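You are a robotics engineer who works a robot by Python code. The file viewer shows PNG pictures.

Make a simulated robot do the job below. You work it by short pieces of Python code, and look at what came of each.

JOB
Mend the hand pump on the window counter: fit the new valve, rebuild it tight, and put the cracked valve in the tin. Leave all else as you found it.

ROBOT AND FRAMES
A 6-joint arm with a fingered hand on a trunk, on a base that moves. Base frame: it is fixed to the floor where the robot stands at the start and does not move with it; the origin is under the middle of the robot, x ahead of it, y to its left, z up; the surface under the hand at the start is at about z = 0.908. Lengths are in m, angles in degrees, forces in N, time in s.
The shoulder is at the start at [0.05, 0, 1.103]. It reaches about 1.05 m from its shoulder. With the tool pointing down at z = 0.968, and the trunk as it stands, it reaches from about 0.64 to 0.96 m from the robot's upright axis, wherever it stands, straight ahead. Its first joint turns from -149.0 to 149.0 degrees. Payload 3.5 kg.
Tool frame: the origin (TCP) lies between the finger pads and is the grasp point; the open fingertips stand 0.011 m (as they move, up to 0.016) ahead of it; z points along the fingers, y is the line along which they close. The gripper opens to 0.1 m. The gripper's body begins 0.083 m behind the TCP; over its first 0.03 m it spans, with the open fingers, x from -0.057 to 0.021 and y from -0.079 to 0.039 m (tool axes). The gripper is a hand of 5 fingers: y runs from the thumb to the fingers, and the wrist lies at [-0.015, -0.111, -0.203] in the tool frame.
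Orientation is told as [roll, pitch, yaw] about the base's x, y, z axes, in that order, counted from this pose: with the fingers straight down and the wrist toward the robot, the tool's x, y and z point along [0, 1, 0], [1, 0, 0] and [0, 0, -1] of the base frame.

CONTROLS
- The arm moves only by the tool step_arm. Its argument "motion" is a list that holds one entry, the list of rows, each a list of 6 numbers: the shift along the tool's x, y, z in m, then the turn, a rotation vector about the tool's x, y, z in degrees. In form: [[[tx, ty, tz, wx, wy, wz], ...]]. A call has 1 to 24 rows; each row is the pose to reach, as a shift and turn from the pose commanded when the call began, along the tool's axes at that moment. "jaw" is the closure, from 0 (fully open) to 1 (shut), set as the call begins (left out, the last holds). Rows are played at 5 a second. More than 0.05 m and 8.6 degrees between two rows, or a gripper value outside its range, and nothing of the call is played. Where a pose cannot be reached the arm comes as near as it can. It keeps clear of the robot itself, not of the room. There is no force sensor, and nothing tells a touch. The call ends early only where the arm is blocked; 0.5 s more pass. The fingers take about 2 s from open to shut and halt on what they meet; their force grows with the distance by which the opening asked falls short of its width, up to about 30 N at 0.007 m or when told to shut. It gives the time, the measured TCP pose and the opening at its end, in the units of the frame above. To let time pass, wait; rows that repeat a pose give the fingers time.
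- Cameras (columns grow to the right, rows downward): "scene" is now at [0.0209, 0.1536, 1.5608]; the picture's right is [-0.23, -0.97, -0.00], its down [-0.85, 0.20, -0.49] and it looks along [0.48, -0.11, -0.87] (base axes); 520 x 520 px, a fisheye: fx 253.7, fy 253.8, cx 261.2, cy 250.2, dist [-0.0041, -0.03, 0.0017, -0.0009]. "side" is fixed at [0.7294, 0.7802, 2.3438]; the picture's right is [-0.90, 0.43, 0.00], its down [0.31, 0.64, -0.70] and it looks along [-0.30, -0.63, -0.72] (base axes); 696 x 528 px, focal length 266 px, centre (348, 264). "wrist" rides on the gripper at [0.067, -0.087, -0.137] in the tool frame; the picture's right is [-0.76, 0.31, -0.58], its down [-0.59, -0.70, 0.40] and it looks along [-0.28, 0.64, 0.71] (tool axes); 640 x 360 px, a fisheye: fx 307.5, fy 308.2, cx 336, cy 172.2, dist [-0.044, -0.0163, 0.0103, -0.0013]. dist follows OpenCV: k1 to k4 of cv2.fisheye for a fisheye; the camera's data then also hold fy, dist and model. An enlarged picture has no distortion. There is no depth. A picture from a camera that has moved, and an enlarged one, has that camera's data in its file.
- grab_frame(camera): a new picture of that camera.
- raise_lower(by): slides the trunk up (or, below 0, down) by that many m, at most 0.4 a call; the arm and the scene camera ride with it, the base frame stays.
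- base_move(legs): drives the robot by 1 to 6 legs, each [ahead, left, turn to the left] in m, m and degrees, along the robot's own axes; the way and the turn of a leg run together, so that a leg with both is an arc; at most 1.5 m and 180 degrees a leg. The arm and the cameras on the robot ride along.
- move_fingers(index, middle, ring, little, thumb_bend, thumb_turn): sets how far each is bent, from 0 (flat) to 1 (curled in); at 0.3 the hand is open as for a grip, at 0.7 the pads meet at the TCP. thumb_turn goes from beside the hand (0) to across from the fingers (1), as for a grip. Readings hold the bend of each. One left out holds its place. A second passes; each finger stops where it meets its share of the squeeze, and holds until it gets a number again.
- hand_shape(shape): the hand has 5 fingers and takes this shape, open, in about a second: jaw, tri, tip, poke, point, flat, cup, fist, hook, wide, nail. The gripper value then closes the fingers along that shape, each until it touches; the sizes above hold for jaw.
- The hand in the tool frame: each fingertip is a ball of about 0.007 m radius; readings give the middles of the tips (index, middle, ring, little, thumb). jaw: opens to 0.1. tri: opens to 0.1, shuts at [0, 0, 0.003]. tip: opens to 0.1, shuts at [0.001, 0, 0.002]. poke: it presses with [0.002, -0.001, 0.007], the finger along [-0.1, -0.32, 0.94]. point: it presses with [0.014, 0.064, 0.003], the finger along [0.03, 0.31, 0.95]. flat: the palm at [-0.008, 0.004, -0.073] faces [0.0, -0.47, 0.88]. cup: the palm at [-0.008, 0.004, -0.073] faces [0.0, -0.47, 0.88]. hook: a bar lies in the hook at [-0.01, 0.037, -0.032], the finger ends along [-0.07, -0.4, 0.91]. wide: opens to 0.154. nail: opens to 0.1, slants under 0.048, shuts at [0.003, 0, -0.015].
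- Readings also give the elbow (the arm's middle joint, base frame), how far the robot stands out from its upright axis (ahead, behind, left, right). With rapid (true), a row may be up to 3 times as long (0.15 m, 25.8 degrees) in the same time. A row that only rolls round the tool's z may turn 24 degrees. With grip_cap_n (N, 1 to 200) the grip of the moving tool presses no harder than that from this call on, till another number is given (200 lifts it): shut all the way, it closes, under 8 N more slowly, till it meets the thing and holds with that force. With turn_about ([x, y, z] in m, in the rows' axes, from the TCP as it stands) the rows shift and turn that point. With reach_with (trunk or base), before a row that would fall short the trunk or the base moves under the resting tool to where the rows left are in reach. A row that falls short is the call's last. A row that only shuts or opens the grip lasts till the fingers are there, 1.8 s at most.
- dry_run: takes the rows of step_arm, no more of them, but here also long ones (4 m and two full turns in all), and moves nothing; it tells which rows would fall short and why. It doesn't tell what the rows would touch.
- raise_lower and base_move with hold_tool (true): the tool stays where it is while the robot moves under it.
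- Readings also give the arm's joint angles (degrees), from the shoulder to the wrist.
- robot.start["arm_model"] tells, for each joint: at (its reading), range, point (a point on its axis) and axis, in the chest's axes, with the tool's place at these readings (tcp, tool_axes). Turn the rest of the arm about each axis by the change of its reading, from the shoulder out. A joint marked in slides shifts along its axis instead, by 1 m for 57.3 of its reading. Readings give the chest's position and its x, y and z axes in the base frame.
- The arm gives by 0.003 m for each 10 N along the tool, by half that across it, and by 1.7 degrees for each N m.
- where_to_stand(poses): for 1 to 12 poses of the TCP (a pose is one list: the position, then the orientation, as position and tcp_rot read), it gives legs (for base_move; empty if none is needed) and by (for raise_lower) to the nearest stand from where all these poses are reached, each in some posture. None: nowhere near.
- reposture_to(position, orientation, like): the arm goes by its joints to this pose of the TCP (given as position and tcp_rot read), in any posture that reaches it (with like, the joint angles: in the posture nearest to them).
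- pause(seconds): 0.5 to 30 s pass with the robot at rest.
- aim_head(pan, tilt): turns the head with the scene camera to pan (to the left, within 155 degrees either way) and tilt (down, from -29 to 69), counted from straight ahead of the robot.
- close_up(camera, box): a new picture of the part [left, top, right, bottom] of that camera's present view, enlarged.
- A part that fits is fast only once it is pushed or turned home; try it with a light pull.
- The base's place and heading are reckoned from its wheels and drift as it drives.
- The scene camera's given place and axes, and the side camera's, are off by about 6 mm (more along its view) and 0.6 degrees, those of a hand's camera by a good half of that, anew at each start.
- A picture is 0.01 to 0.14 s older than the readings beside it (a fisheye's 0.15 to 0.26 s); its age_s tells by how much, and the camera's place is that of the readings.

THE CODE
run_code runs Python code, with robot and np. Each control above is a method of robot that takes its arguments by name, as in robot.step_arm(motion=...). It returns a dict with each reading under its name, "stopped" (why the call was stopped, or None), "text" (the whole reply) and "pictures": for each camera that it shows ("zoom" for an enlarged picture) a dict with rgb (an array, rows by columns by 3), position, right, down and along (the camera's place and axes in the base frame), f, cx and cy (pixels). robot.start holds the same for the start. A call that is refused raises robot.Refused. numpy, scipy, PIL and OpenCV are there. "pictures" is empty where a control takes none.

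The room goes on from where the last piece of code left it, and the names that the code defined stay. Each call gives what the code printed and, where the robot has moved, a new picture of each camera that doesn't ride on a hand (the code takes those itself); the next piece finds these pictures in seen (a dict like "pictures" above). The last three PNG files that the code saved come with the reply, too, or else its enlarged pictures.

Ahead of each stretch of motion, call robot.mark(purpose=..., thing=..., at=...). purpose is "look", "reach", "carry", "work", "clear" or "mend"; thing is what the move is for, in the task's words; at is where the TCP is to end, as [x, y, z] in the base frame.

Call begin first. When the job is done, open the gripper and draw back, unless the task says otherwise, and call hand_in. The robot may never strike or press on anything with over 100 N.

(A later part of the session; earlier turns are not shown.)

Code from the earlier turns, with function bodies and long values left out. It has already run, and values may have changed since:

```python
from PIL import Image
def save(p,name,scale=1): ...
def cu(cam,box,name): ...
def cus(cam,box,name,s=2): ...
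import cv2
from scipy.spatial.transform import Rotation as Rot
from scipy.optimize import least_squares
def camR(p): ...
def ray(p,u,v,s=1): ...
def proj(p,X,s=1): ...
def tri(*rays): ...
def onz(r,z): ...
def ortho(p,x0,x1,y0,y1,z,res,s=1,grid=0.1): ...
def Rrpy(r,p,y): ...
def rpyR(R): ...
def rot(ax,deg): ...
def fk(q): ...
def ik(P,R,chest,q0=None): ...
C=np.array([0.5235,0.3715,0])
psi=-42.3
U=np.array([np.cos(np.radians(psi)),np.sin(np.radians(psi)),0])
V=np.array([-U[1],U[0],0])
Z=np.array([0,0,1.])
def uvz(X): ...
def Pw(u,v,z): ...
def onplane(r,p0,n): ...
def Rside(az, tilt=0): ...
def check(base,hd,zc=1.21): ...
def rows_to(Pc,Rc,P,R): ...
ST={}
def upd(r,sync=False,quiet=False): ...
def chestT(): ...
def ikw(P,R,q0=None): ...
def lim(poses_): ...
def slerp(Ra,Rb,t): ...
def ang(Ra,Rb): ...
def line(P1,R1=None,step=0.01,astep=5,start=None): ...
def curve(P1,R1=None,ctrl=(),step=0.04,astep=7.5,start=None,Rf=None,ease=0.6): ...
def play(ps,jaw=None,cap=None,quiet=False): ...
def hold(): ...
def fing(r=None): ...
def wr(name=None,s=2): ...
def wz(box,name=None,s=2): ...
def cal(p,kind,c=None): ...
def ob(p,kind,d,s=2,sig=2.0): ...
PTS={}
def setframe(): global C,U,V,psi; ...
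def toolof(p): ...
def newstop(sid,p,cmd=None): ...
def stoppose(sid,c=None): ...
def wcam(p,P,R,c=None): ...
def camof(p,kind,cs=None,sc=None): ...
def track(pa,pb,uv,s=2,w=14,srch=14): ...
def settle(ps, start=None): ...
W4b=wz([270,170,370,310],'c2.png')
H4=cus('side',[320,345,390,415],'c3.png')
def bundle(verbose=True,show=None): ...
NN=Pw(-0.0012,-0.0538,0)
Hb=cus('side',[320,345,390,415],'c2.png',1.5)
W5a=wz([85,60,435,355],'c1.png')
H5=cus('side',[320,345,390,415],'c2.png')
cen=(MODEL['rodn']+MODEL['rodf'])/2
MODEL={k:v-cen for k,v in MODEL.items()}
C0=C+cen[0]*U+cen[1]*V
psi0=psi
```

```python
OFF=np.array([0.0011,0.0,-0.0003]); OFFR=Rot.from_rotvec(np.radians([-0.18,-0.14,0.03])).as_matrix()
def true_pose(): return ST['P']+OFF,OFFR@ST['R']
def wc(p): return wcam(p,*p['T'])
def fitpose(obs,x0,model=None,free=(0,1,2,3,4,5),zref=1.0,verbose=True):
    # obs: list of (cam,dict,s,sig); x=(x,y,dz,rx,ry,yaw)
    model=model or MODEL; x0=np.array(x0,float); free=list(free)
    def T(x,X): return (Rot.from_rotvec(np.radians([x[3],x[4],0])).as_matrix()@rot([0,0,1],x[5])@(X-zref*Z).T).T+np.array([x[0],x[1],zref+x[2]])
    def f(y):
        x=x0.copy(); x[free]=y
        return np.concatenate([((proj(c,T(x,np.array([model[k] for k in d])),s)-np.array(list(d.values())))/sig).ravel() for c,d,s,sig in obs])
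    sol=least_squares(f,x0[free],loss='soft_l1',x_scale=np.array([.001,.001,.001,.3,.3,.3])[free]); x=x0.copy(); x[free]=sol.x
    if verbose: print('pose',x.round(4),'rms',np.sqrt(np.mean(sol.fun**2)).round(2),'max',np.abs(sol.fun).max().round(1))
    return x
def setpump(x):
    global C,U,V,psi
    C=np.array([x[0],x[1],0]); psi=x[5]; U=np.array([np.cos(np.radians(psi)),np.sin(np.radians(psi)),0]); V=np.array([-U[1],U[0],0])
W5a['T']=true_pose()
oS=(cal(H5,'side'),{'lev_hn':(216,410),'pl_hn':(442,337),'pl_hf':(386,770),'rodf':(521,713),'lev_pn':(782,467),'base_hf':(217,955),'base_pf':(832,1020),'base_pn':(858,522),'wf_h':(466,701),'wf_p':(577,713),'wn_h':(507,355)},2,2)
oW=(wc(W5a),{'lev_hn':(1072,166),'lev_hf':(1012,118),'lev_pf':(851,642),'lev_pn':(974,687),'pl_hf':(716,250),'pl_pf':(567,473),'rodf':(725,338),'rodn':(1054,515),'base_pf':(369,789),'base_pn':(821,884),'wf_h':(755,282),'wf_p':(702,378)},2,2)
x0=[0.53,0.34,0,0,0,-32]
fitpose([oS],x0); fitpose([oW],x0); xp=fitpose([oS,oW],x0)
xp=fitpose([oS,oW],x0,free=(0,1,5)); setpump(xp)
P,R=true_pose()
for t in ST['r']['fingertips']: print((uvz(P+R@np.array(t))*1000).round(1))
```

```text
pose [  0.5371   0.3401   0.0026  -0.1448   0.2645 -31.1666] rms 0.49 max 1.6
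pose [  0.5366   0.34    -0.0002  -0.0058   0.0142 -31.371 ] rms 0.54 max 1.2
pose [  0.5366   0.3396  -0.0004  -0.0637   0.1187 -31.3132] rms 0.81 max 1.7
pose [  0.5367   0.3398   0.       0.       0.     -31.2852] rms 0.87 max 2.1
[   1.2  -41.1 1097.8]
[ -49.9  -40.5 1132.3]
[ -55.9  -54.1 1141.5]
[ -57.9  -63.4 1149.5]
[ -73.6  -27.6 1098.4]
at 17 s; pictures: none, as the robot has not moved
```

```python
TIP_I=np.array([0.0001,0.038,0.0035])
def ipose(u,v,z,yawrel,tip=None):
    R=Rrpy(0,0,psi+yawrel); t=TIP_I if tip is None else tip
    return (Pw(u,v,z)-OFFR@R@t-OFF,R)
def npol(side,th,r=0.0186):
    return r*np.cos(np.radians(th)), side*0.0516+r*np.sin(np.radians(th))
def chain(wps,step=0.006,astep=5):
    ps=[];st=None
    for P,R in wps:
        ps+=line(P,R,step,astep,start=st); st=ps[-1]
    return ps
robot.mark(purpose='work',thing='near wing nut',at=ipose(*npol(-1,160),1.097,15)[0].tolist())
y0=rpyR(ST['R'])[2]-psi; print(y0)
wps=[ipose(-0.002,-0.0408,1.1005,y0+4),ipose(-0.006,-0.040,1.101,y0+12),ipose(-0.011,-0.0392,1.100,y0+20),ipose(*npol(-1,140),1.097,15),ipose(*npol(-1,152),1.097,15),ipose(*npol(-1,165),1.097,15)]
play(settle(chain(wps,0.005,4.5))); fing()
Wa=wz([260,130,420,270],'c1.png',1.5)
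Hb=cus('side',[320,345,390,415],'c2.png',1.5)
for uv in [(217,955),(832,1020),(521,713),(216,410),(386,770)]: print(uv,track(H5,Hb,uv,srch=25).round(1))
```

```text
-10.897577675182568
t 20.1 stop None pos [0.4597 0.3206 1.1001] rpy [-0.1, -0.3, -16.1] gap 0.0637 err mm [ 0.2  0.9 -0.6] deg [-0.18 -0.26  0.18] q [-34.3  98.9   0.    7.  -37.1 -94.2  80.8] chest z 1.2092
gap 0.0637 bend [0.44, 0.91, 0.94, 0.96, 0.44, 1.0] tips [[0.0, 38.7, 3.8], [-8.9, -12.2, -31.6], [-23.4, -15.5, -40.8], [-32.9, -15.7, -48.8], [1.2, -39.4, 3.2]]
(217, 955) [-0.  -0.1]
(832, 1020) [-0.  -0.4]
(521, 713) [-0.  -0.1]
(216, 410) [-0.   0.3]
(386, 770) [ 0.1 -0. ]
at 20 s; pictures: scene, side, c1.png, c2.png
```

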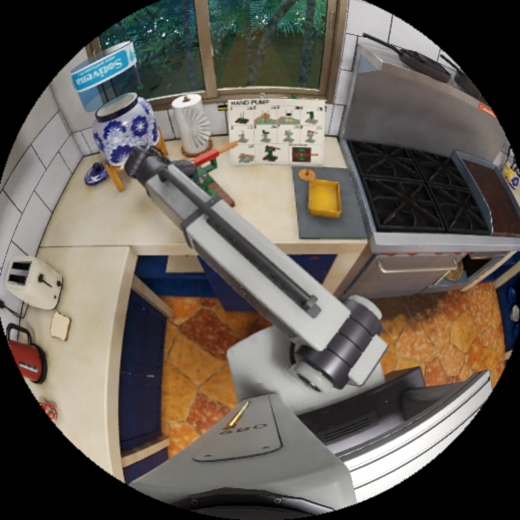

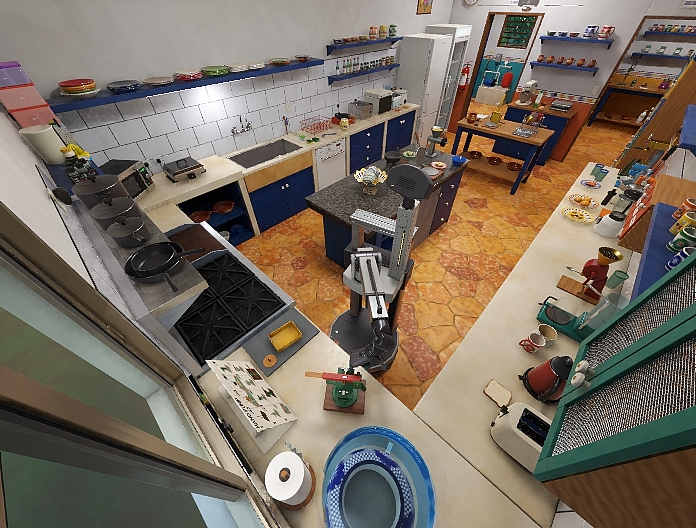

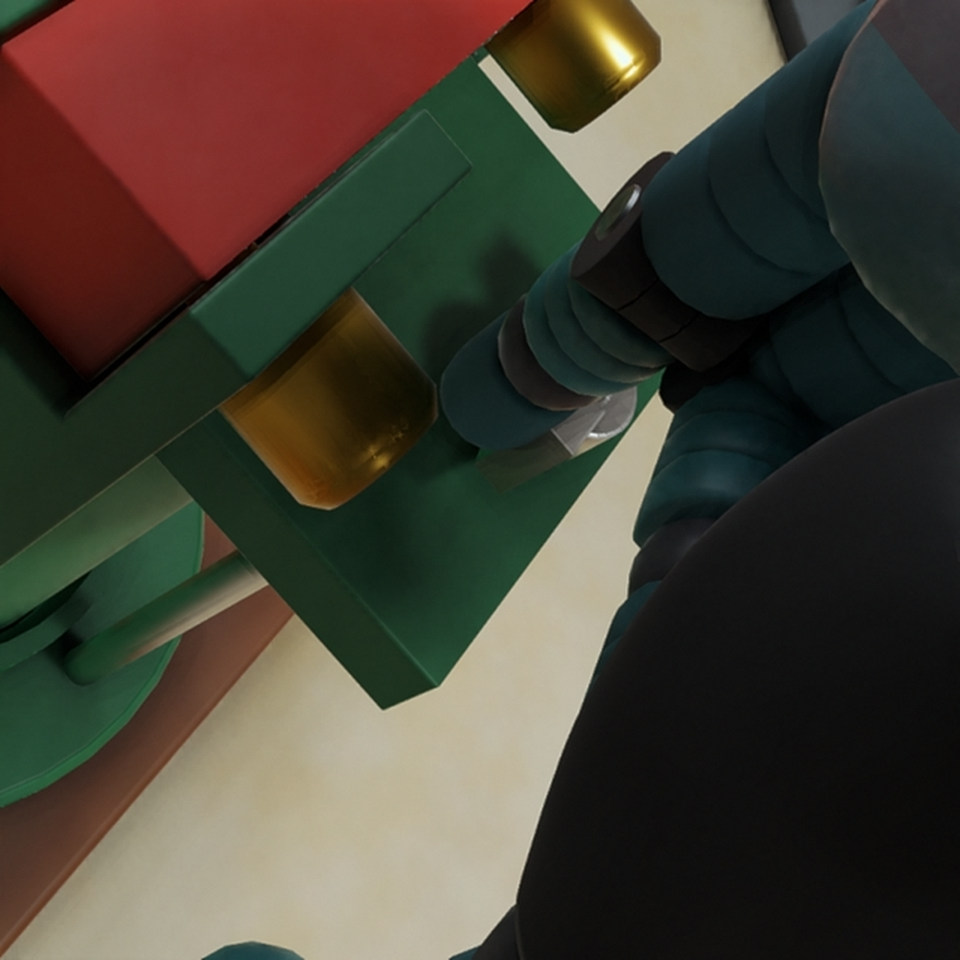

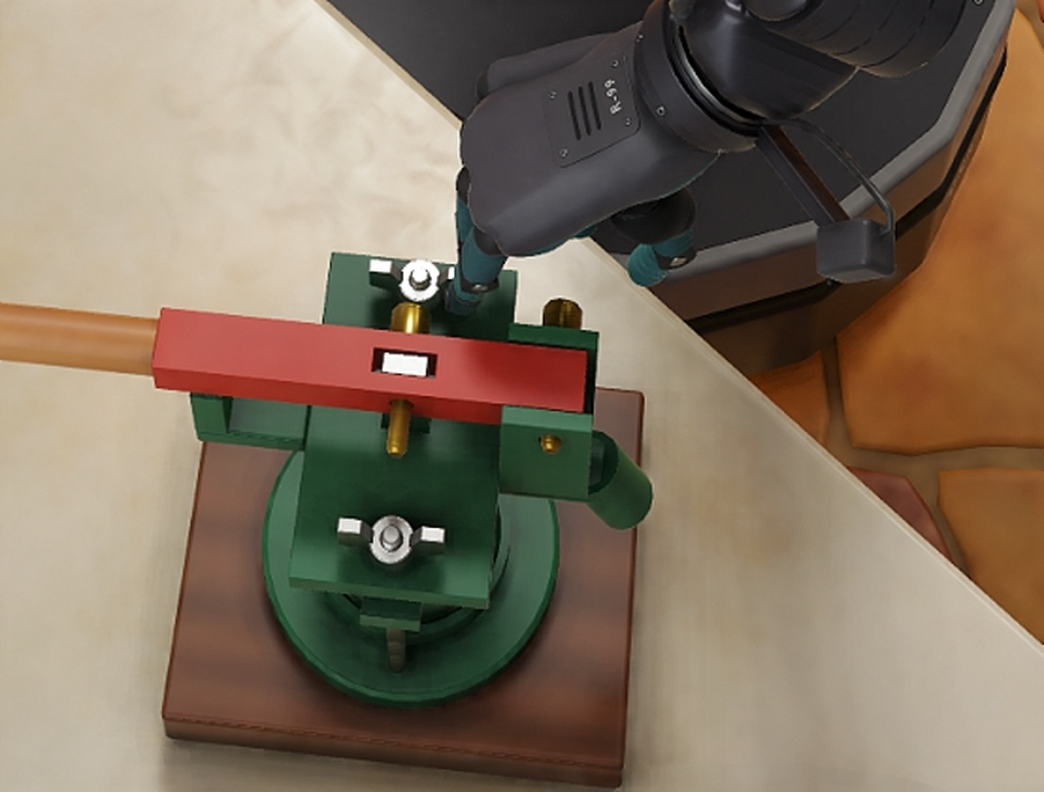

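```python
def draw(p,cam,items,name,s=2,crop=None):
    im=cv2.resize(np.asarray(p['rgb']).astype(np.uint8),None,fx=s,fy=s,interpolation=cv2.INTER_CUBIC)
    if GAM!=1: im=(255*(im/255.)**GAM).astype(np.uint8)
    for X,col in items:
        uv=proj(cam,np.array(X),s)
        if len(uv)==1: cv2.circle(im,tuple(np.round(uv[0]).astype(int).tolist()),3,col,-1)
        else: cv2.polylines(im,[np.round(uv*16).astype(np.int32)],False,col,1,cv2.LINE_AA,4)
    if crop: im=im[crop[1]:crop[3],crop[0]:crop[2]]
    Image.fromarray(im).save(name)
GAM=0.7
def circ(c,r,n=Z,N=40):
    n=np.array(n,float)/np.linalg.norm(n); a=np.cross(n,[0.3,0.5,0.81]); a/=np.linalg.norm(a); b=np.cross(n,a)
    t=np.linspace(0,2*np.pi,N); return np.array(c)+r*(np.outer(np.cos(t),a)+np.outer(np.sin(t),b))
def ball(c,cam,r=0.007): return circ(c,r,np.array(c)-cam['position'])
def nutlines(c,th,col=(0,255,0)):
    # c = world point of the hub's bottom centre; th = wing direction (world azimuth)
    a=np.array([np.cos(np.radians(th)),np.sin(np.radians(th)),0]); b=np.cross(Z,a); out=[]
    for sg in (1,-1):
        out.append((np.array([c+sg*r*a+w*b+0.0235*Z for r,w in((0.0119,0.0023),(0.0207,0.0023),(0.0207,-0.0023),(0.0119,-0.0023),(0.0119,0.0023))]),col))
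    out.append((circ(c+0.0125*Z,0.008),col)); return out
def platelines(col=(255,255,0)):
    return [(np.array([Pw(*MODEL[k]) for k in('pl_hn','pl_pn','pl_pf','pl_hf','pl_hn')]),col)]
Wa=wz([310,165,390,220]); Wa['T']=true_pose(); Hb=robot.close_up(camera='side',box=[338,358,358,378])['pictures']['zoom']
P,R=true_pose(); bi=P+R@Wa['tips'][0]; print(uvz(bi))
for p,c,nm,s in ((Wa,wc(Wa),'c1.png',1.5),(Hb,cal(Hb,'side'),'c2.png',1.5)):
    draw(p,c,nutlines(Pw(0,-0.0516,1.0798),psi)+platelines()+[(ball(bi,c),(255,0,255))],nm,s)
```

```text
[-0.0173 -0.0467  1.0967]
at 20 s; pictures: c1.png, c2.png
```

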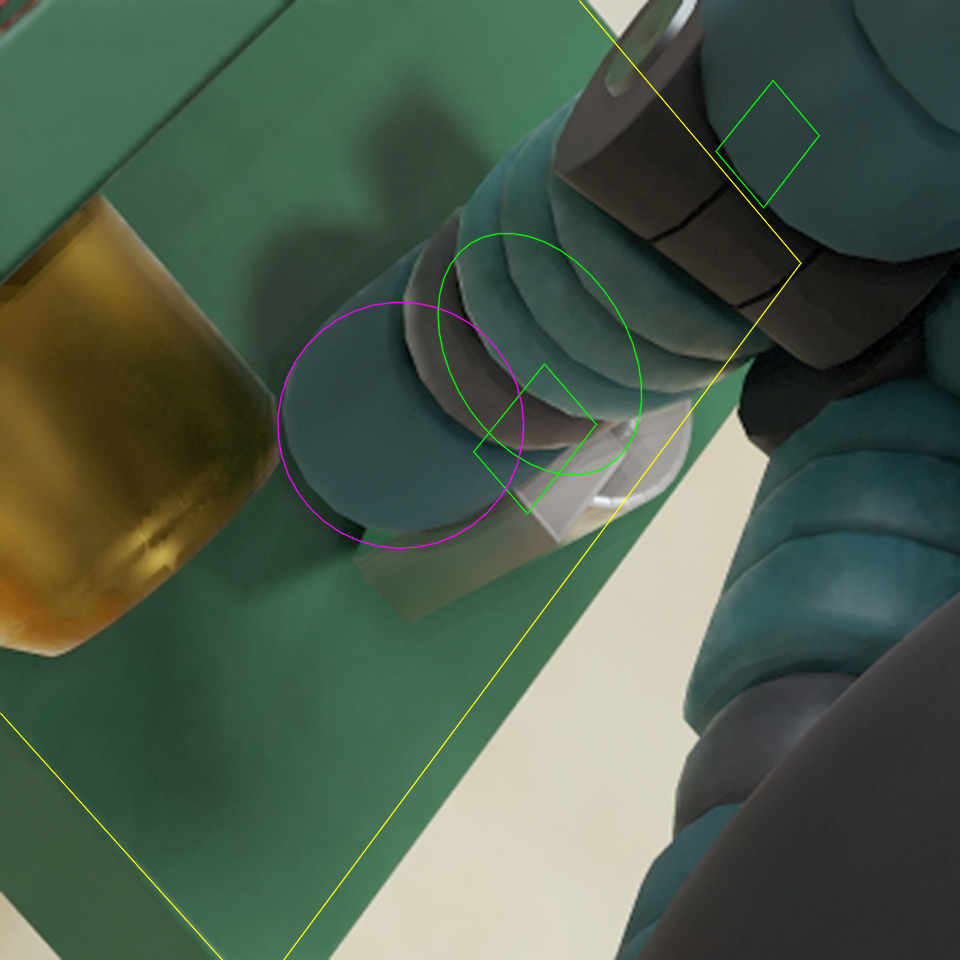

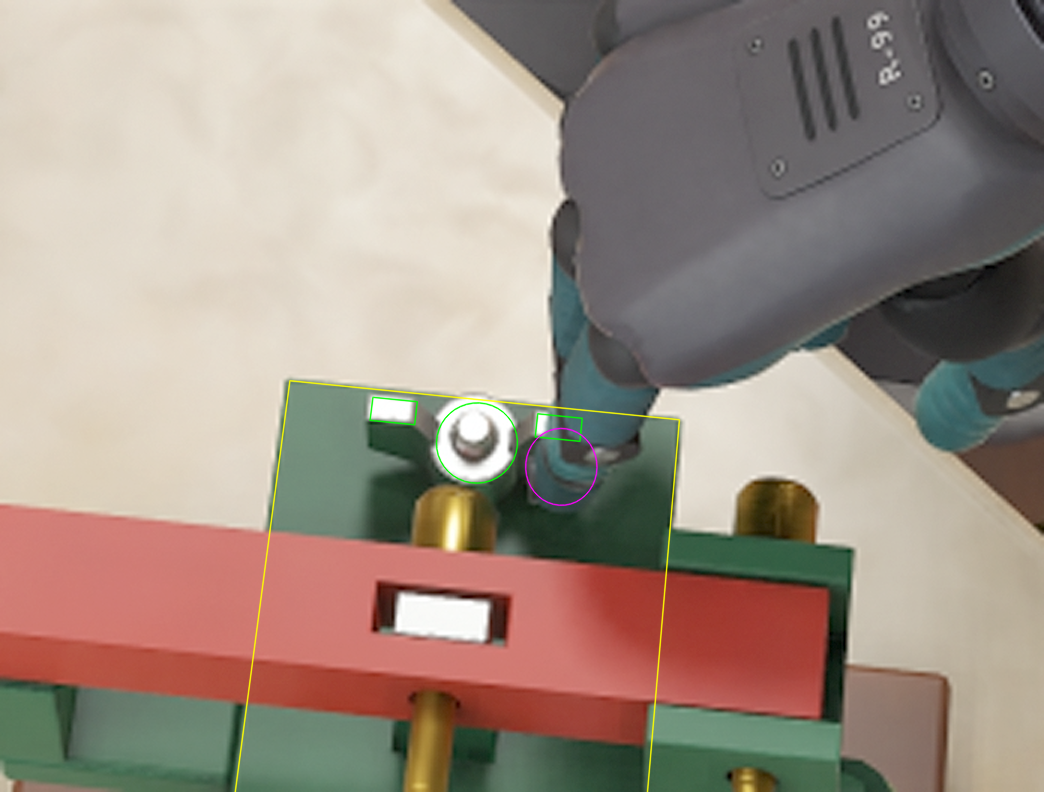

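```python
def dev():
    P,R=true_pose(); p=wr(); Pc,Rc=toolof(p)
    f=lambda d:(np.array([d@U,d@V,d[2]])*1000).round(1)
    print('dev reading',f(ST['Pm']-P),'dev cam',f(Pc-P))
dev()
play(settle(chain([ipose(*npol(-1,175),1.097,15)],0.002))); dev()
def sidecheck(nm='c2.png',ref=None,box=[338,358,358,378],s=1.2,items=()):
    Hb=robot.close_up(camera='side',box=[320,345,390,415])['pictures']['zoom']
    out=[]
    for k in ('base_hf','base_pf','pl_hf','lev_hn'):
        uv=proj(cal(H5,'side'),Pw(*MODEL[k]),2)[0] if ref is None else proj(cal(H5,'side'),ref[1][k],2)[0]
        out.append(track(H5 if ref is None else ref[0],Hb,uv,srch=25).round(1).tolist())
    print('pump shift px (3.3/mm)',out)
    Hz=robot.close_up(camera='side',box=box)['pictures']['zoom']; c=cal(Hz,'side')
    P,R=true_pose(); bi=P+R@np.array(ST['r']['fingertips'][0])
    draw(Hz,c,platelines()+[(ball(bi,c),(255,0,255))]+list(items),nm,s)
    return Hz
Hz=sidecheck(items=nutlines(Pw(0,-0.0516,1.0798),psi))
```

```text
dev reading [-1.2  0.3 -0.3] dev cam [-0.4  0.6 -1.4]
t 21.2 stop None pos [0.4598 0.3207 1.1   ] rpy [0.1, -0.2, -15.8] gap 0.0587 err mm [ 2.5  3.4 -0.7] deg [ 0.04 -0.22  0.49] q [-34.4  99.    0.    6.9 -37.1 -94.   80.7] chest z 1.209
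dev reading [-0.6  3.6 -0.4] dev cam [ 0.1  1.7 -1.4]
pump shift px (3.3/mm) [[-0.0, -0.1], [0.0, -0.0], [0.1, 0.0], [-0.1, 0.3]]
at 21 s; pictures: scene, side, c2.png
```

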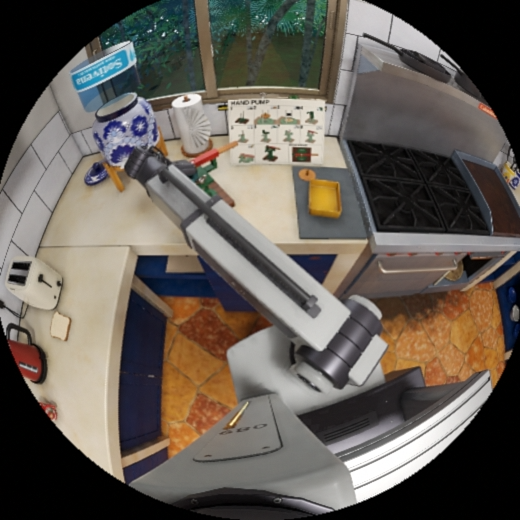

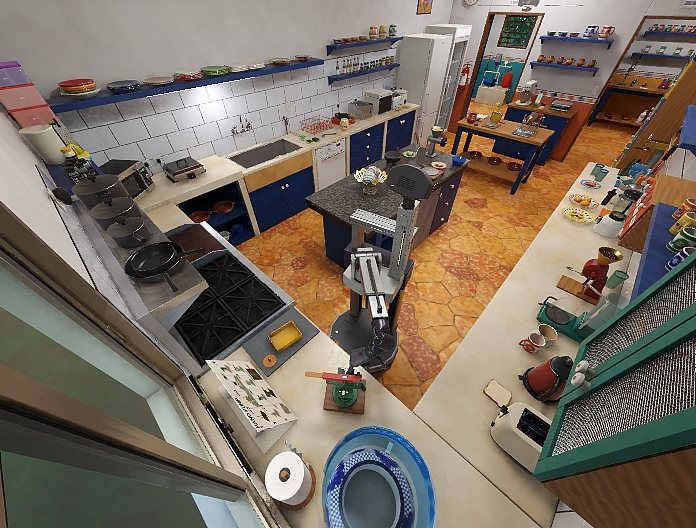

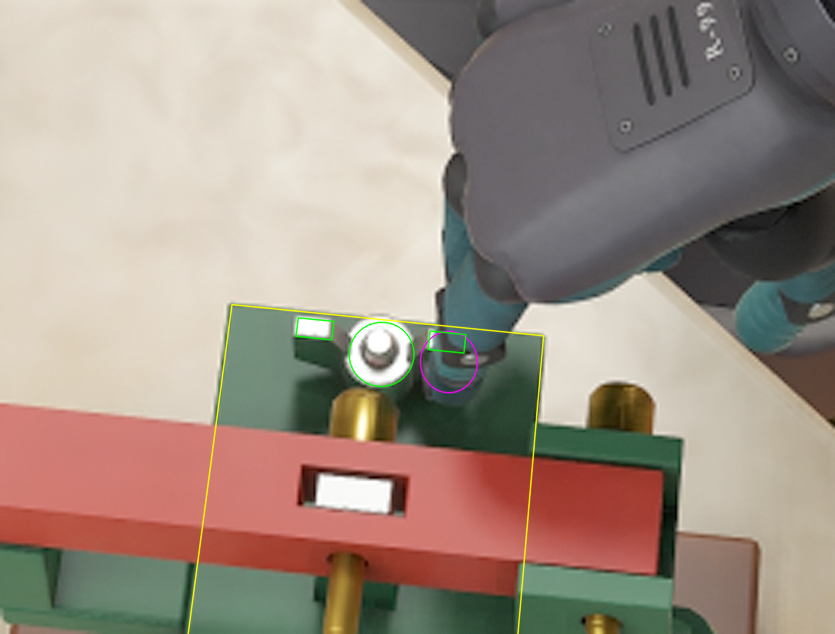

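```python
fing(); print(ST['r']['text'])
Wa=wz([310,165,390,220]); Wa['T']=true_pose()
P,R=true_pose(); bi=P+R@Wa['tips'][0]; c=wc(Wa)
draw(Wa,c,nutlines(Pw(0,-0.0516,1.0798),psi)+platelines()+[(ball(bi,c),(255,0,255))],'c1.png',1.5)
```

```text
gap 0.0587 bend [0.44, 0.91, 0.94, 0.96, 0.44, 1.0] tips [[0.4, 39.7, 3.2], [-8.9, -12.2, -31.6], [-23.4, -15.5, -40.8], [-32.9, -15.7, -48.8], [1.2, -39.4, 3.2]]
clock: 21.2
position: [0.4598, 0.3207, 1.1]
tcp_rot: [0.1, -0.2, -15.8]
finger_gap: 0.0587
shape: tip
bend: [0.44, 0.91, 0.94, 0.96, 0.44, 1.0]
fingertips: [[0.0004, 0.0397, 0.0032], [-0.0089, -0.0122, -0.0316], [-0.0234, -0.0155, -0.0408], [-0.0329, -0.0157, -0.0488], [0.0012, -0.0394, 0.0032]]
joint angles: [-34.4, 99.0, 0.0, 6.9, -37.1, -94.0, 80.7]
elbow: [0.3131, 0.2424, 1.2876]
joints allow a turn about the tool's z of: [30.0, -130.0]
trunk travel left (down, up): [-0.705, 0.005]
robot x, y, heading: [0.0964, -0.2452, 34.6]
stands out: [0.662, 0.31, 0.4, 0.31]
chest position: [0.0953, -0.245, 1.209]
chest axes: [[0.822, 0.5695, 0.0001], [-0.5695, 0.822, -0.0016], [-0.001, 0.0012, 1.0]]
head pan, tilt: [-13.5, 60.6]
at 21 s; pictures: c1.png
```

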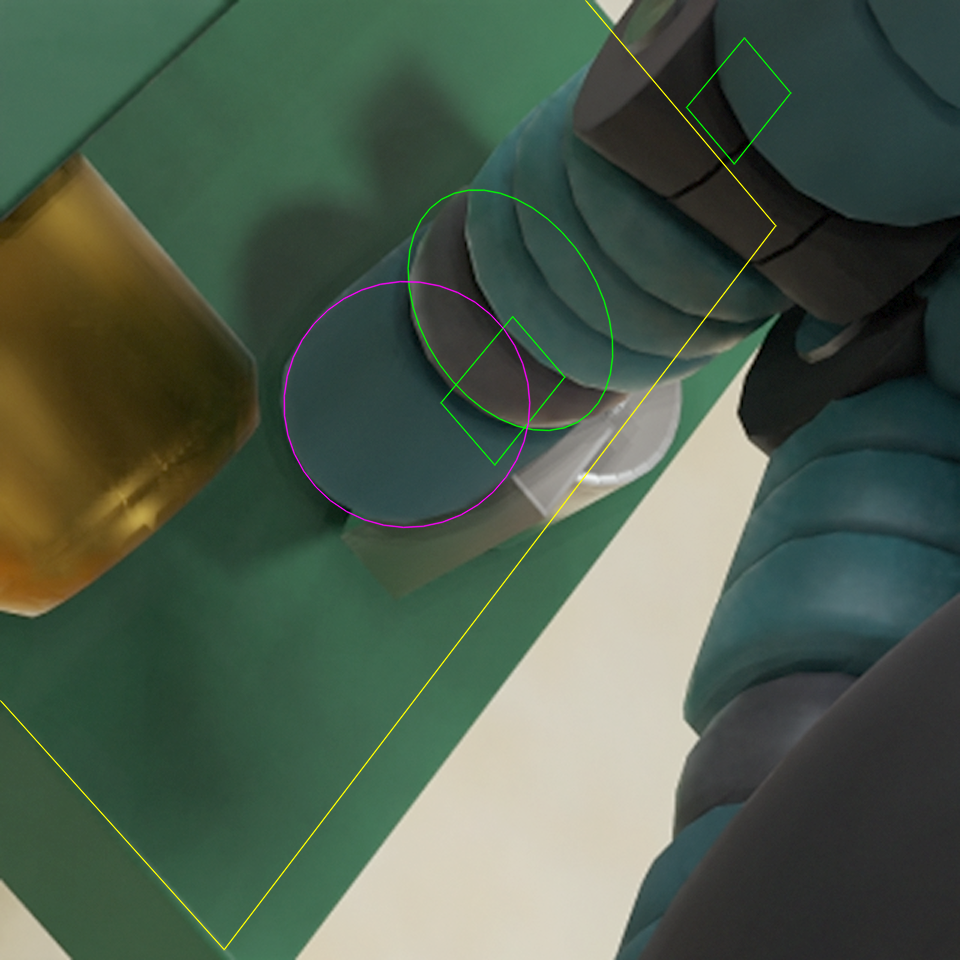

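```python
print(ikw(*true_pose()).round(2),ST['q'])
play(settle(chain([ipose(*npol(-1,185),1.097,15)],0.002))); dev(); fing()
print(ikw(*true_pose()).round(2),ST['q'])
Hz=sidecheck(items=nutlines(Pw(0,-0.0516,1.0798),psi))
```

```text
[-34.38  99.08   0.     6.69 -37.16 -94.51  80.77] [-34.4  99.    0.    6.9 -37.1 -94.   80.7]
t 22.5 stop None pos [0.4597 0.3182 1.0989] rpy [0.2, -0.2, -15.4] gap 0.0586 err mm [ 4.1  3.7 -1.8] deg [ 0.14 -0.25  0.89] q [-34.4  99.    0.    6.7 -37.1 -93.8  80.4] chest z 1.2085
dev reading [ 0.6  4.7 -1.5] dev cam [-0.5  5.   0.3]
gap 0.0586 bend [0.45, 0.91, 0.94, 0.96, 0.44, 1.0] tips [[1.4, 38.0, 3.0], [-8.9, -12.2, -31.6], [-23.4, -15.5, -40.8], [-32.9, -15.7, -48.8], [1.2, -39.4, 3.2]]
[-34.61  99.22   0.     6.53 -37.2  -94.72  80.89] [-34.4  99.    0.    6.7 -37.1 -93.8  80.4]
pump shift px (3.3/mm) [[-0.0, -0.2], [-0.0, -0.1], [0.2, -0.1], [-0.0, 0.2]]
at 22 s; pictures: scene, side, c2.png
```

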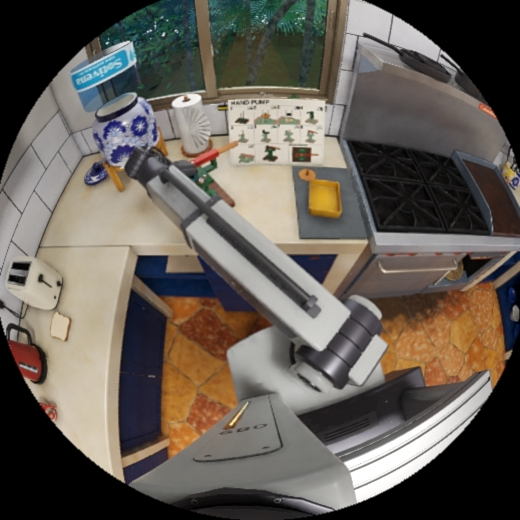

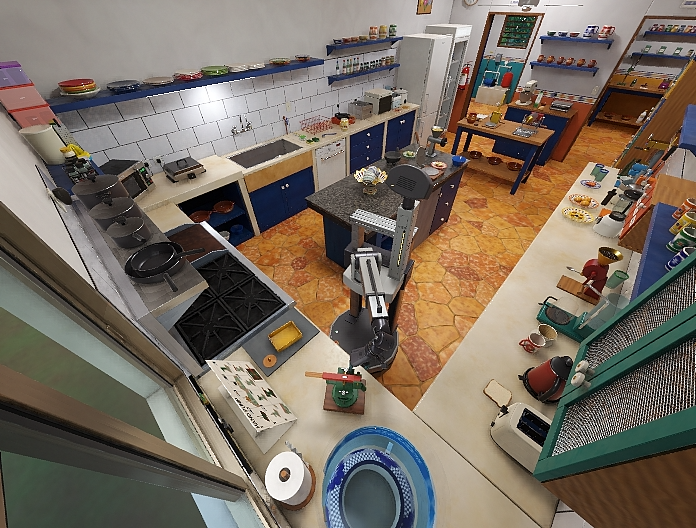

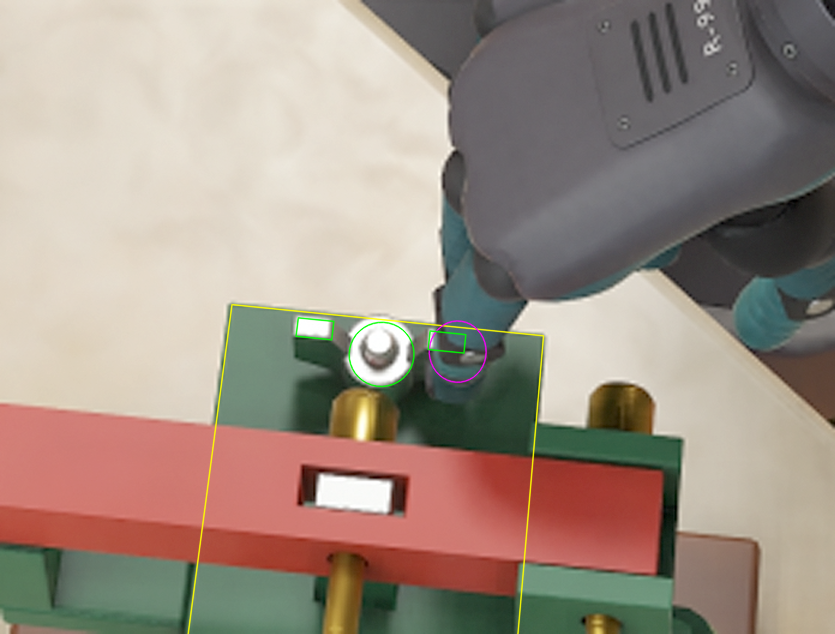

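```python
play(settle(chain([ipose(-0.018,-0.0568,1.097,15)],0.002))); dev(); fing()
Hz=sidecheck(items=nutlines(Pw(0,-0.0516,1.0798),psi))
```

```text
t 23.5 stop None pos [0.4599 0.3171 1.1005] rpy [0.2, -0.1, -15.2] gap 0.056 err mm [ 5.7  5.9 -0.2] deg [ 0.17 -0.15  1.09] q [-34.3  99.1   0.    6.5 -37.  -93.6  80. ] chest z 1.2092
dev reading [0.8 7.4 0.1] dev cam [ 1.2  6.9 -0.7]
gap 0.056 bend [0.46, 0.91, 0.94, 0.96, 0.45, 1.0] tips [[1.6, 35.8, 3.9], [-8.9, -12.2, -31.6], [-23.4, -15.5, -40.8], [-32.9, -15.7, -48.8], [1.2, -39.4, 3.2]]
pump shift px (3.3/mm) [[-0.0, -0.1], [0.0, -0.3], [0.3, -0.2], [0.0, 0.1]]
at 24 s; pictures: scene, side, c2.png
```

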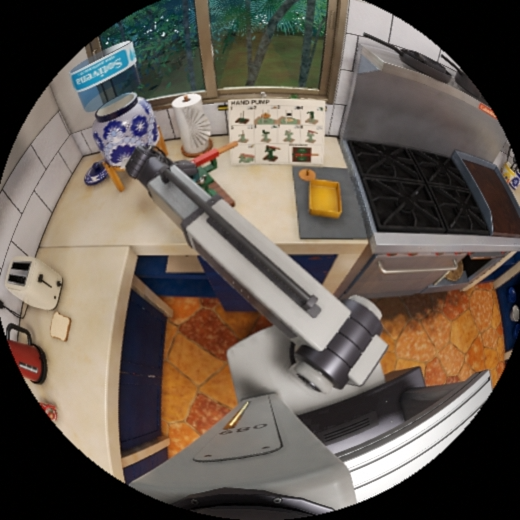

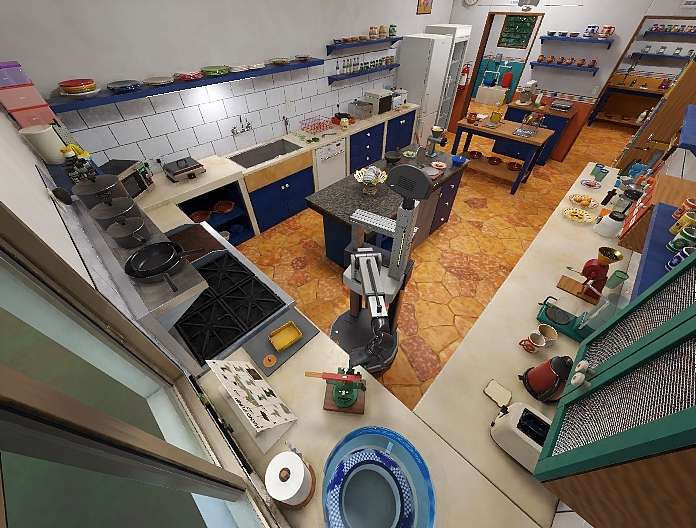

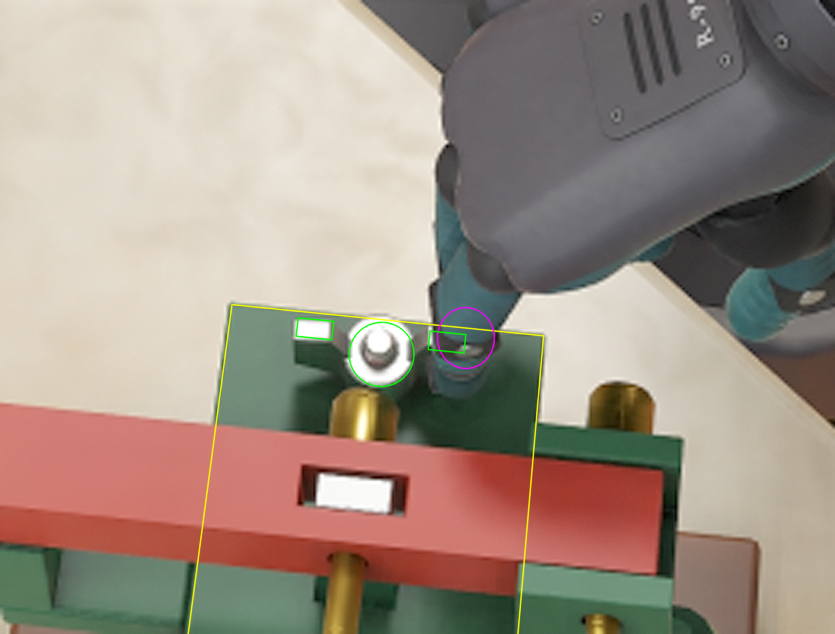

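```python
play(settle(chain([ipose(-0.017,-0.0608,1.097,15)],0.002))); dev(); fing()
Hz=sidecheck(items=nutlines(Pw(0,-0.0516,1.0798),psi))
```

```text
t 25.0 stop None pos [0.4517 0.3076 1.1005] rpy [-0.1, 0.1, -16.5] gap 0.0594 err mm [-1.3  0.3 -0.2] deg [-0.07  0.12 -0.21] q [-34.6  99.2   0.    6.2 -36.8 -94.9  81. ] chest z 1.2095
dev reading [-2.2 -1.   0.1] dev cam [-2.8 -1.6 -0.8]
gap 0.0594 bend [0.48, 0.91, 0.94, 0.96, 0.45, 1.0] tips [[-0.4, 32.9, 3.5], [-8.6, -10.1, -32.1], [-23.4, -15.5, -40.8], [-32.9, -15.7, -48.8], [1.2, -39.4, 3.2]]
pump shift px (3.3/mm) [[0.1, -0.3], [0.2, -0.4], [0.4, -0.2], [0.1, 0.1]]
at 25 s; pictures: scene, side, c2.png
```

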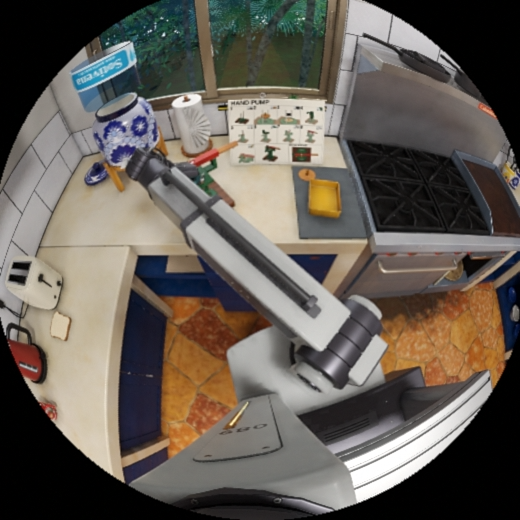

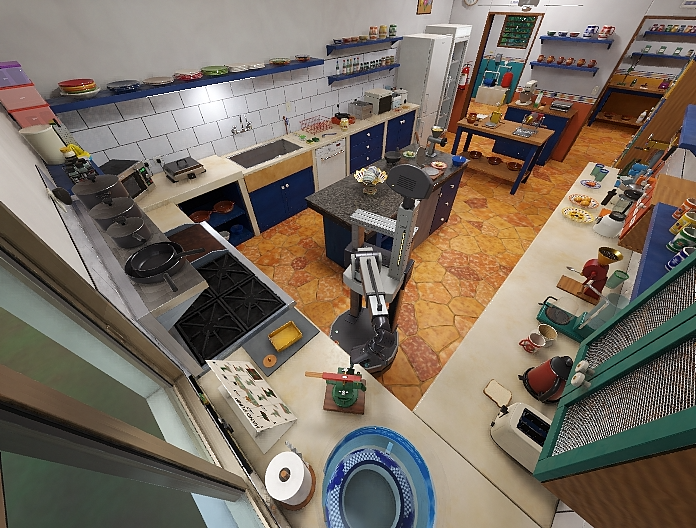

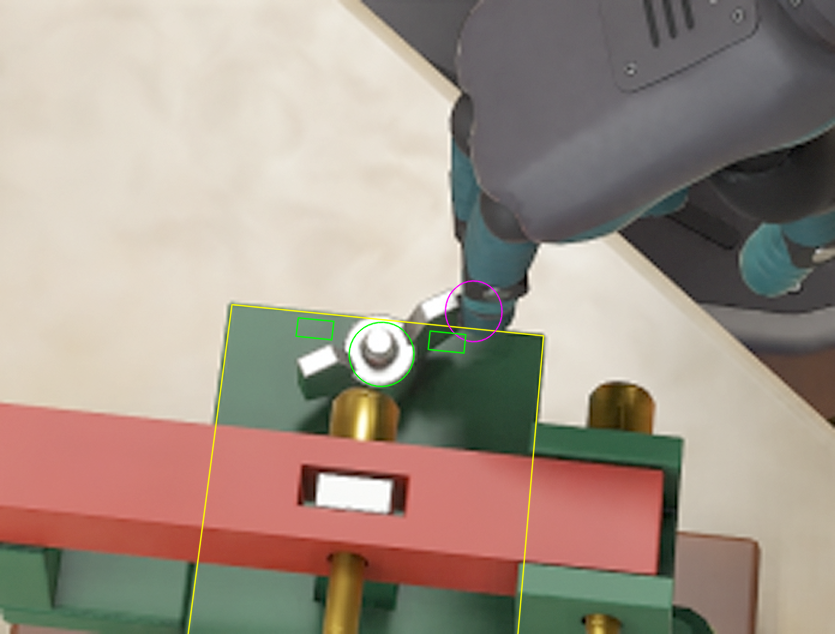

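```python
play(chain([ipose(-0.0185,-0.0545,1.097,15),ipose(-0.0175,-0.0485,1.097,15)],0.004)); dev(); fing()
def nutfit(Hz,side,uv1,uv2,s,z=1.1033):
    c=cal(Hz,'side'); a=uvz(onz(ray(c,*uv1,s),z)); b=uvz(onz(ray(c,*uv2,s),z)); m=(a+b)/2
    return np.degrees(np.arctan2(*(a-b)[1::-1])), (m*1000).round(1)
Hz=sidecheck(items=nutlines(Pw(0,-0.0516,1.0798),psi+32))
```

```text
t 26.3 stop None pos [0.4608 0.3201 1.0999] rpy [-0.1, 0.1, -16.5] gap 0.0612 err mm [ 1.8  2.1 -0.8] deg [-0.07  0.12 -0.21] q [-34.3  98.9   0.    7.  -36.9 -94.5  80.9] chest z 1.2094
dev reading [-0.4  2.1 -0.5] dev cam [-0.7  0.8 -0.1]
gap 0.0612 bend [0.45, 0.91, 0.94, 0.96, 0.42, 1.0] tips [[0.5, 38.4, 2.9], [-8.6, -10.1, -32.1], [-23.4, -15.5, -40.8], [-32.9, -15.7, -48.8], [1.2, -39.4, 3.2]]
pump shift px (3.3/mm) [[0.0, -0.2], [0.2, -0.2], [0.3, -0.2], [0.1, 0.1]]
at 26 s; pictures: scene, side, c2.png
```

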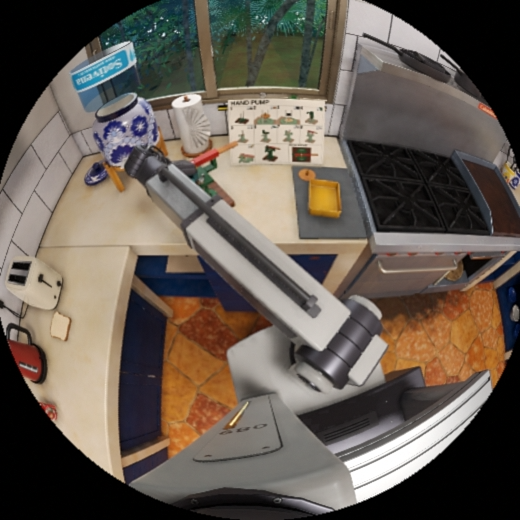

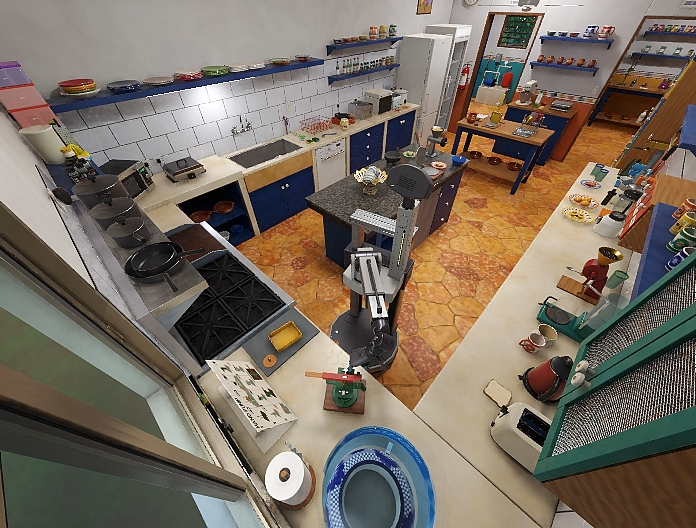

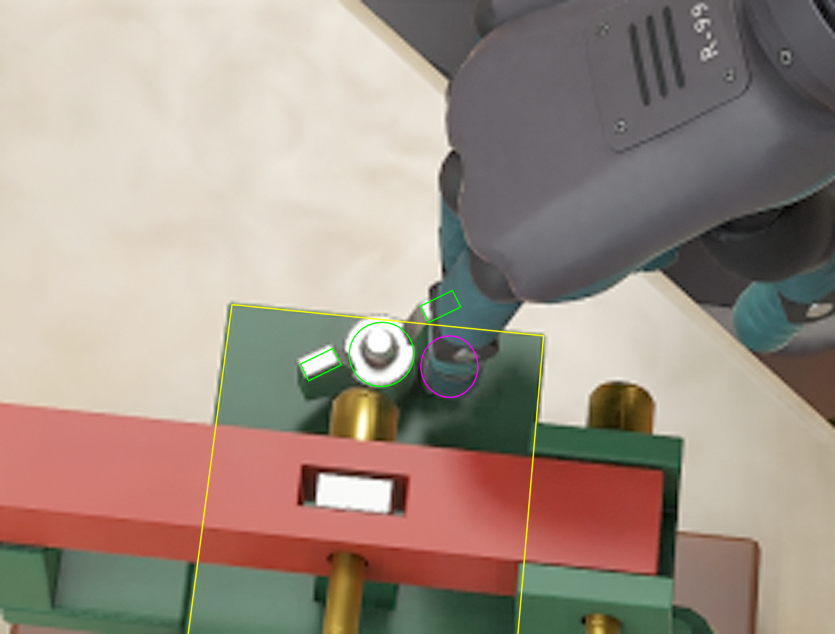

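```python
def arc(side,t0,t1,z0,z1=None,yaw=15,r=0.017,dth=16):
    n=int(np.ceil(abs(t1-t0)/dth)); z1=z0 if z1 is None else z1
    return [ipose(*npol(side,t0+(t1-t0)*i/n,r),z0+(z1-z0)*i/n,yaw) for i in range(1,n+1)]
play(settle(arc(-1,170,327,1.097,1.098))); dev(); fing()
Hz=sidecheck(items=nutlines(Pw(0,-0.0516,1.0798),psi))
Wa=wz([290,150,400,260]); Wa['T']=true_pose(); c=wc(Wa)
draw(Wa,c,nutlines(Pw(0,-0.0516,1.0798),psi)+platelines(),'c1.png',1.5)
```

```text
t 29.1 stop None pos [0.4807 0.2908 1.101 ] rpy [-0.2, 0.1, -16.5] gap 0.0546 err mm [ 1.  -0.2 -0.7] deg [-0.16  0.15 -0.21] q [-31.4  99.3   0.    6.  -36.6 -93.2  78.4] chest z 1.2094
dev reading [ 0.  -0.2 -0.4] dev cam [-0.3 -1.4  0.5]
gap 0.0546 bend [0.5, 0.91, 0.94, 0.96, 0.45, 1.0] tips [[-0.6, 30.6, 3.5], [-9.3, -12.2, -32.5], [-23.4, -15.5, -40.8], [-32.9, -15.7, -48.8], [1.2, -39.4, 3.2]]
pump shift px (3.3/mm) [[0.0, -0.2], [0.2, -0.5], [0.4, -0.2], [0.0, 0.1]]
at 30 s; pictures: scene, side, c2.png, c1.png
```

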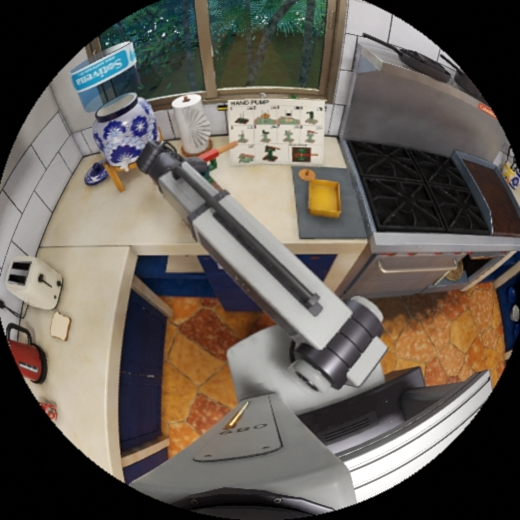

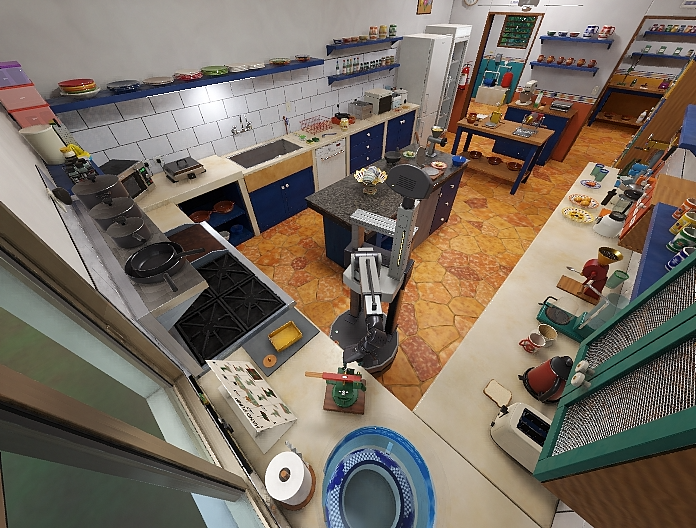

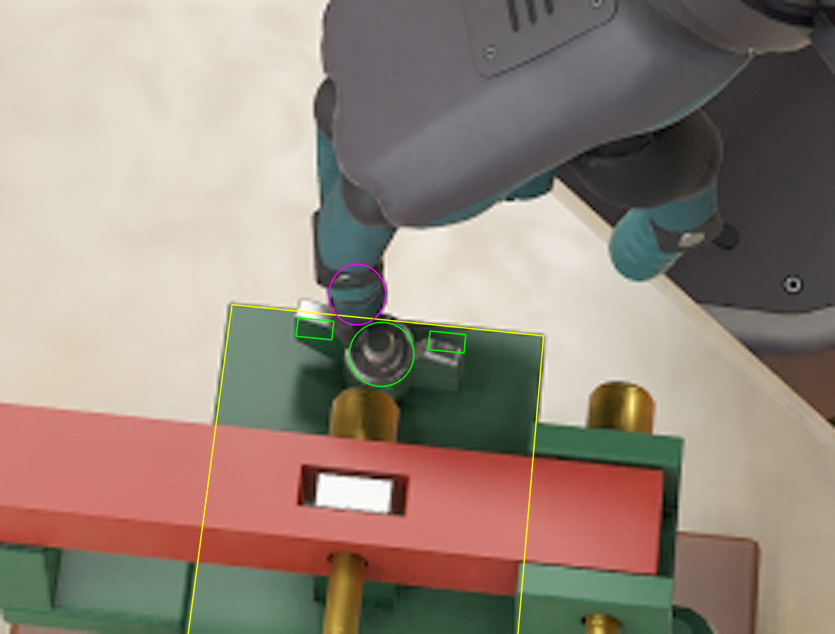

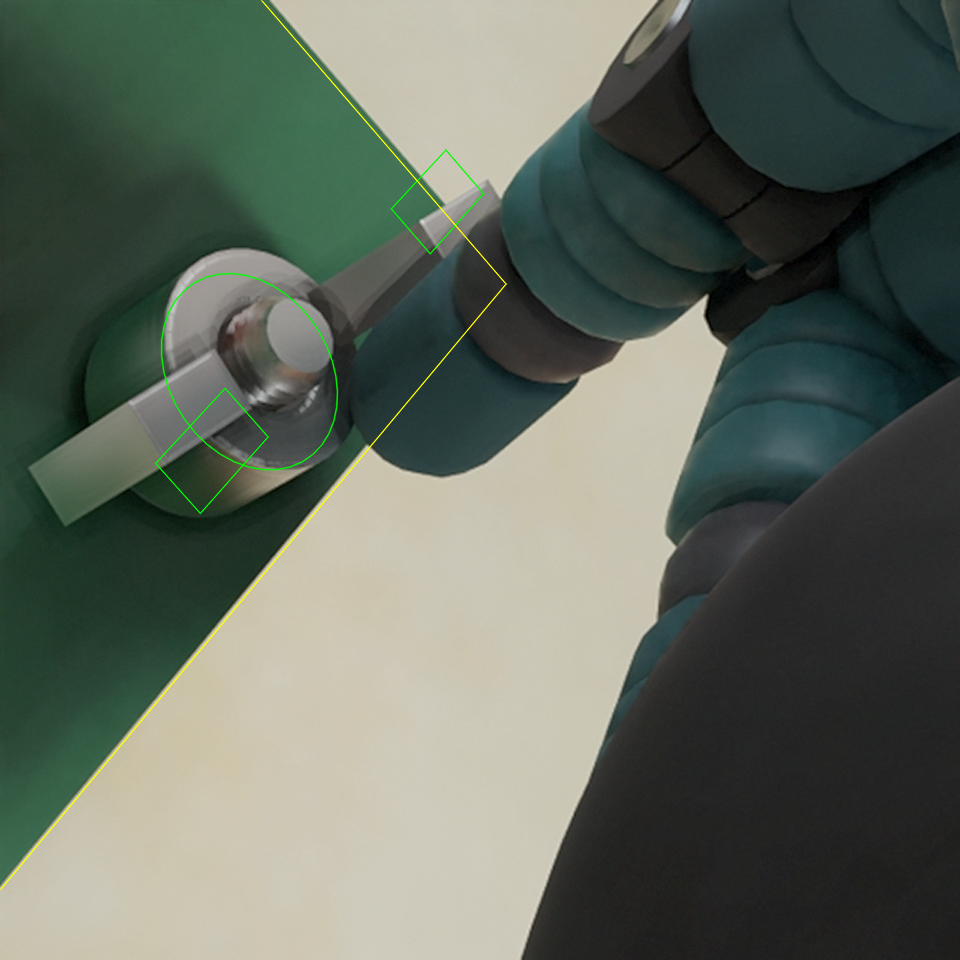

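```python
NUTM={}
for nm,sg in (('a',1),('b',-1)):
    for k,(r,w) in {'il':(0.0119,0.0023),'ol':(0.0207,0.0023),'or':(0.0207,-0.0023),'ir':(0.0119,-0.0023)}.items():
        NUTM[nm+k]=np.array([sg*r,sg*w,0.0235])   # l = anticlockwise side of that wing
    NUTM[nm]=np.array([sg*0.0163,0,0.0235])
NUTM['hub']=np.array([0,0,0.0125])
def fitnut(c,d,s,side,th0,dz0=0.002,rod=None):
    shift=np.zeros(3)
    if rod is not None:   # correct the view with the rod's end
        X=onz(ray(c,*rod,s),1.0984); shift=X-Pw(0,side*0.0516,1.0984); print('view shift mm',(np.array([shift@U,shift@V])*1000).round(1))
    def f(x): 
        X=np.array([Pw(0,side*0.0516,1.0798+x[1])+shift+rot(Z,psi+x[0])@NUTM[k] for k in d])
        return (proj(c,X,s)-np.array(list(d.values()))).ravel()
    sol=least_squares(f,[th0,dz0],x_scale=[1,0.001]); print('angle %.1f rise %.2f mm rms %.1f'%(sol.x[0],sol.x[1]*1000,np.sqrt(np.mean(sol.fun**2)))); return sol.x
fitnut(c,{'ail':(420,222),'aol':(488,180),'air':(441,258),'bor':(132,402),'bir':(215,349),'bil':(250,408),'bol':(165,462),'hub':(258,357)},1.5,-1,-14,rod=(299,335))
```

```text
view shift mm [0.7 0.1]
angle -10.9 rise 0.38 mm rms 4.7
at 30 s; pictures: none, as the robot has not moved
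```

```python
c4=camof(W4b,'wrist'); rodP=PTS['rodn']
U0=np.array([np.cos(np.radians(psi0)),np.sin(np.radians(psi0)),0]);V0=np.cross(Z,U0)
def onaxis(r,p0):
    o,d=r; A=np.array([d,-Z]).T; t=np.linalg.lstsq(A,p0-o,rcond=None)[0]; X=p0+t[1]*Z
    return round((X[2]-p0[2])*1000,2), round(float(np.linalg.norm(o+d*t[0]-X))*1000,2)
print('hub top rel. rod top, tight',onaxis(ray(c4,673,583,2),rodP))
print('wing mid',onaxis(ray(c4,*( (np.array([826,360])+np.array([675,762]))/2),2),rodP))
rp=onz(ray(c,299,335,1.5),1.0984)
print('hub top now',onaxis(ray(c,259,357,1.5),rp))
for k,uv in {'ail':(783,390),'aol':(818,296),'aor':(867,329),'air':(833,425),'bir':(668,682),'bor':(626,802),'bol':(682,841),'bil':(724,720)}.items():
    X=onz(ray(c4,*uv,2),1.1033)-rodP; print(k,round(X@U0*1000,1),round(X@V0*1000,1))
Wa2=wz([300,170,360,230],'c1.png',1.5)
```

```text
hub top rel. rod top, tight (np.float64(-5.4), 0.2)
wing mid (np.float64(3.77), 0.97)
hub top now (np.float64(-5.27), 0.25)
ail 11.8 2.2
aol 20.4 2.2
aor 20.7 -2.5
air 11.8 -2.6
bir -12.4 2.4
bor -20.9 2.1
bol -21.1 -2.6
bil -12.4 -2.4
at 30 s; pictures: c1.png
```

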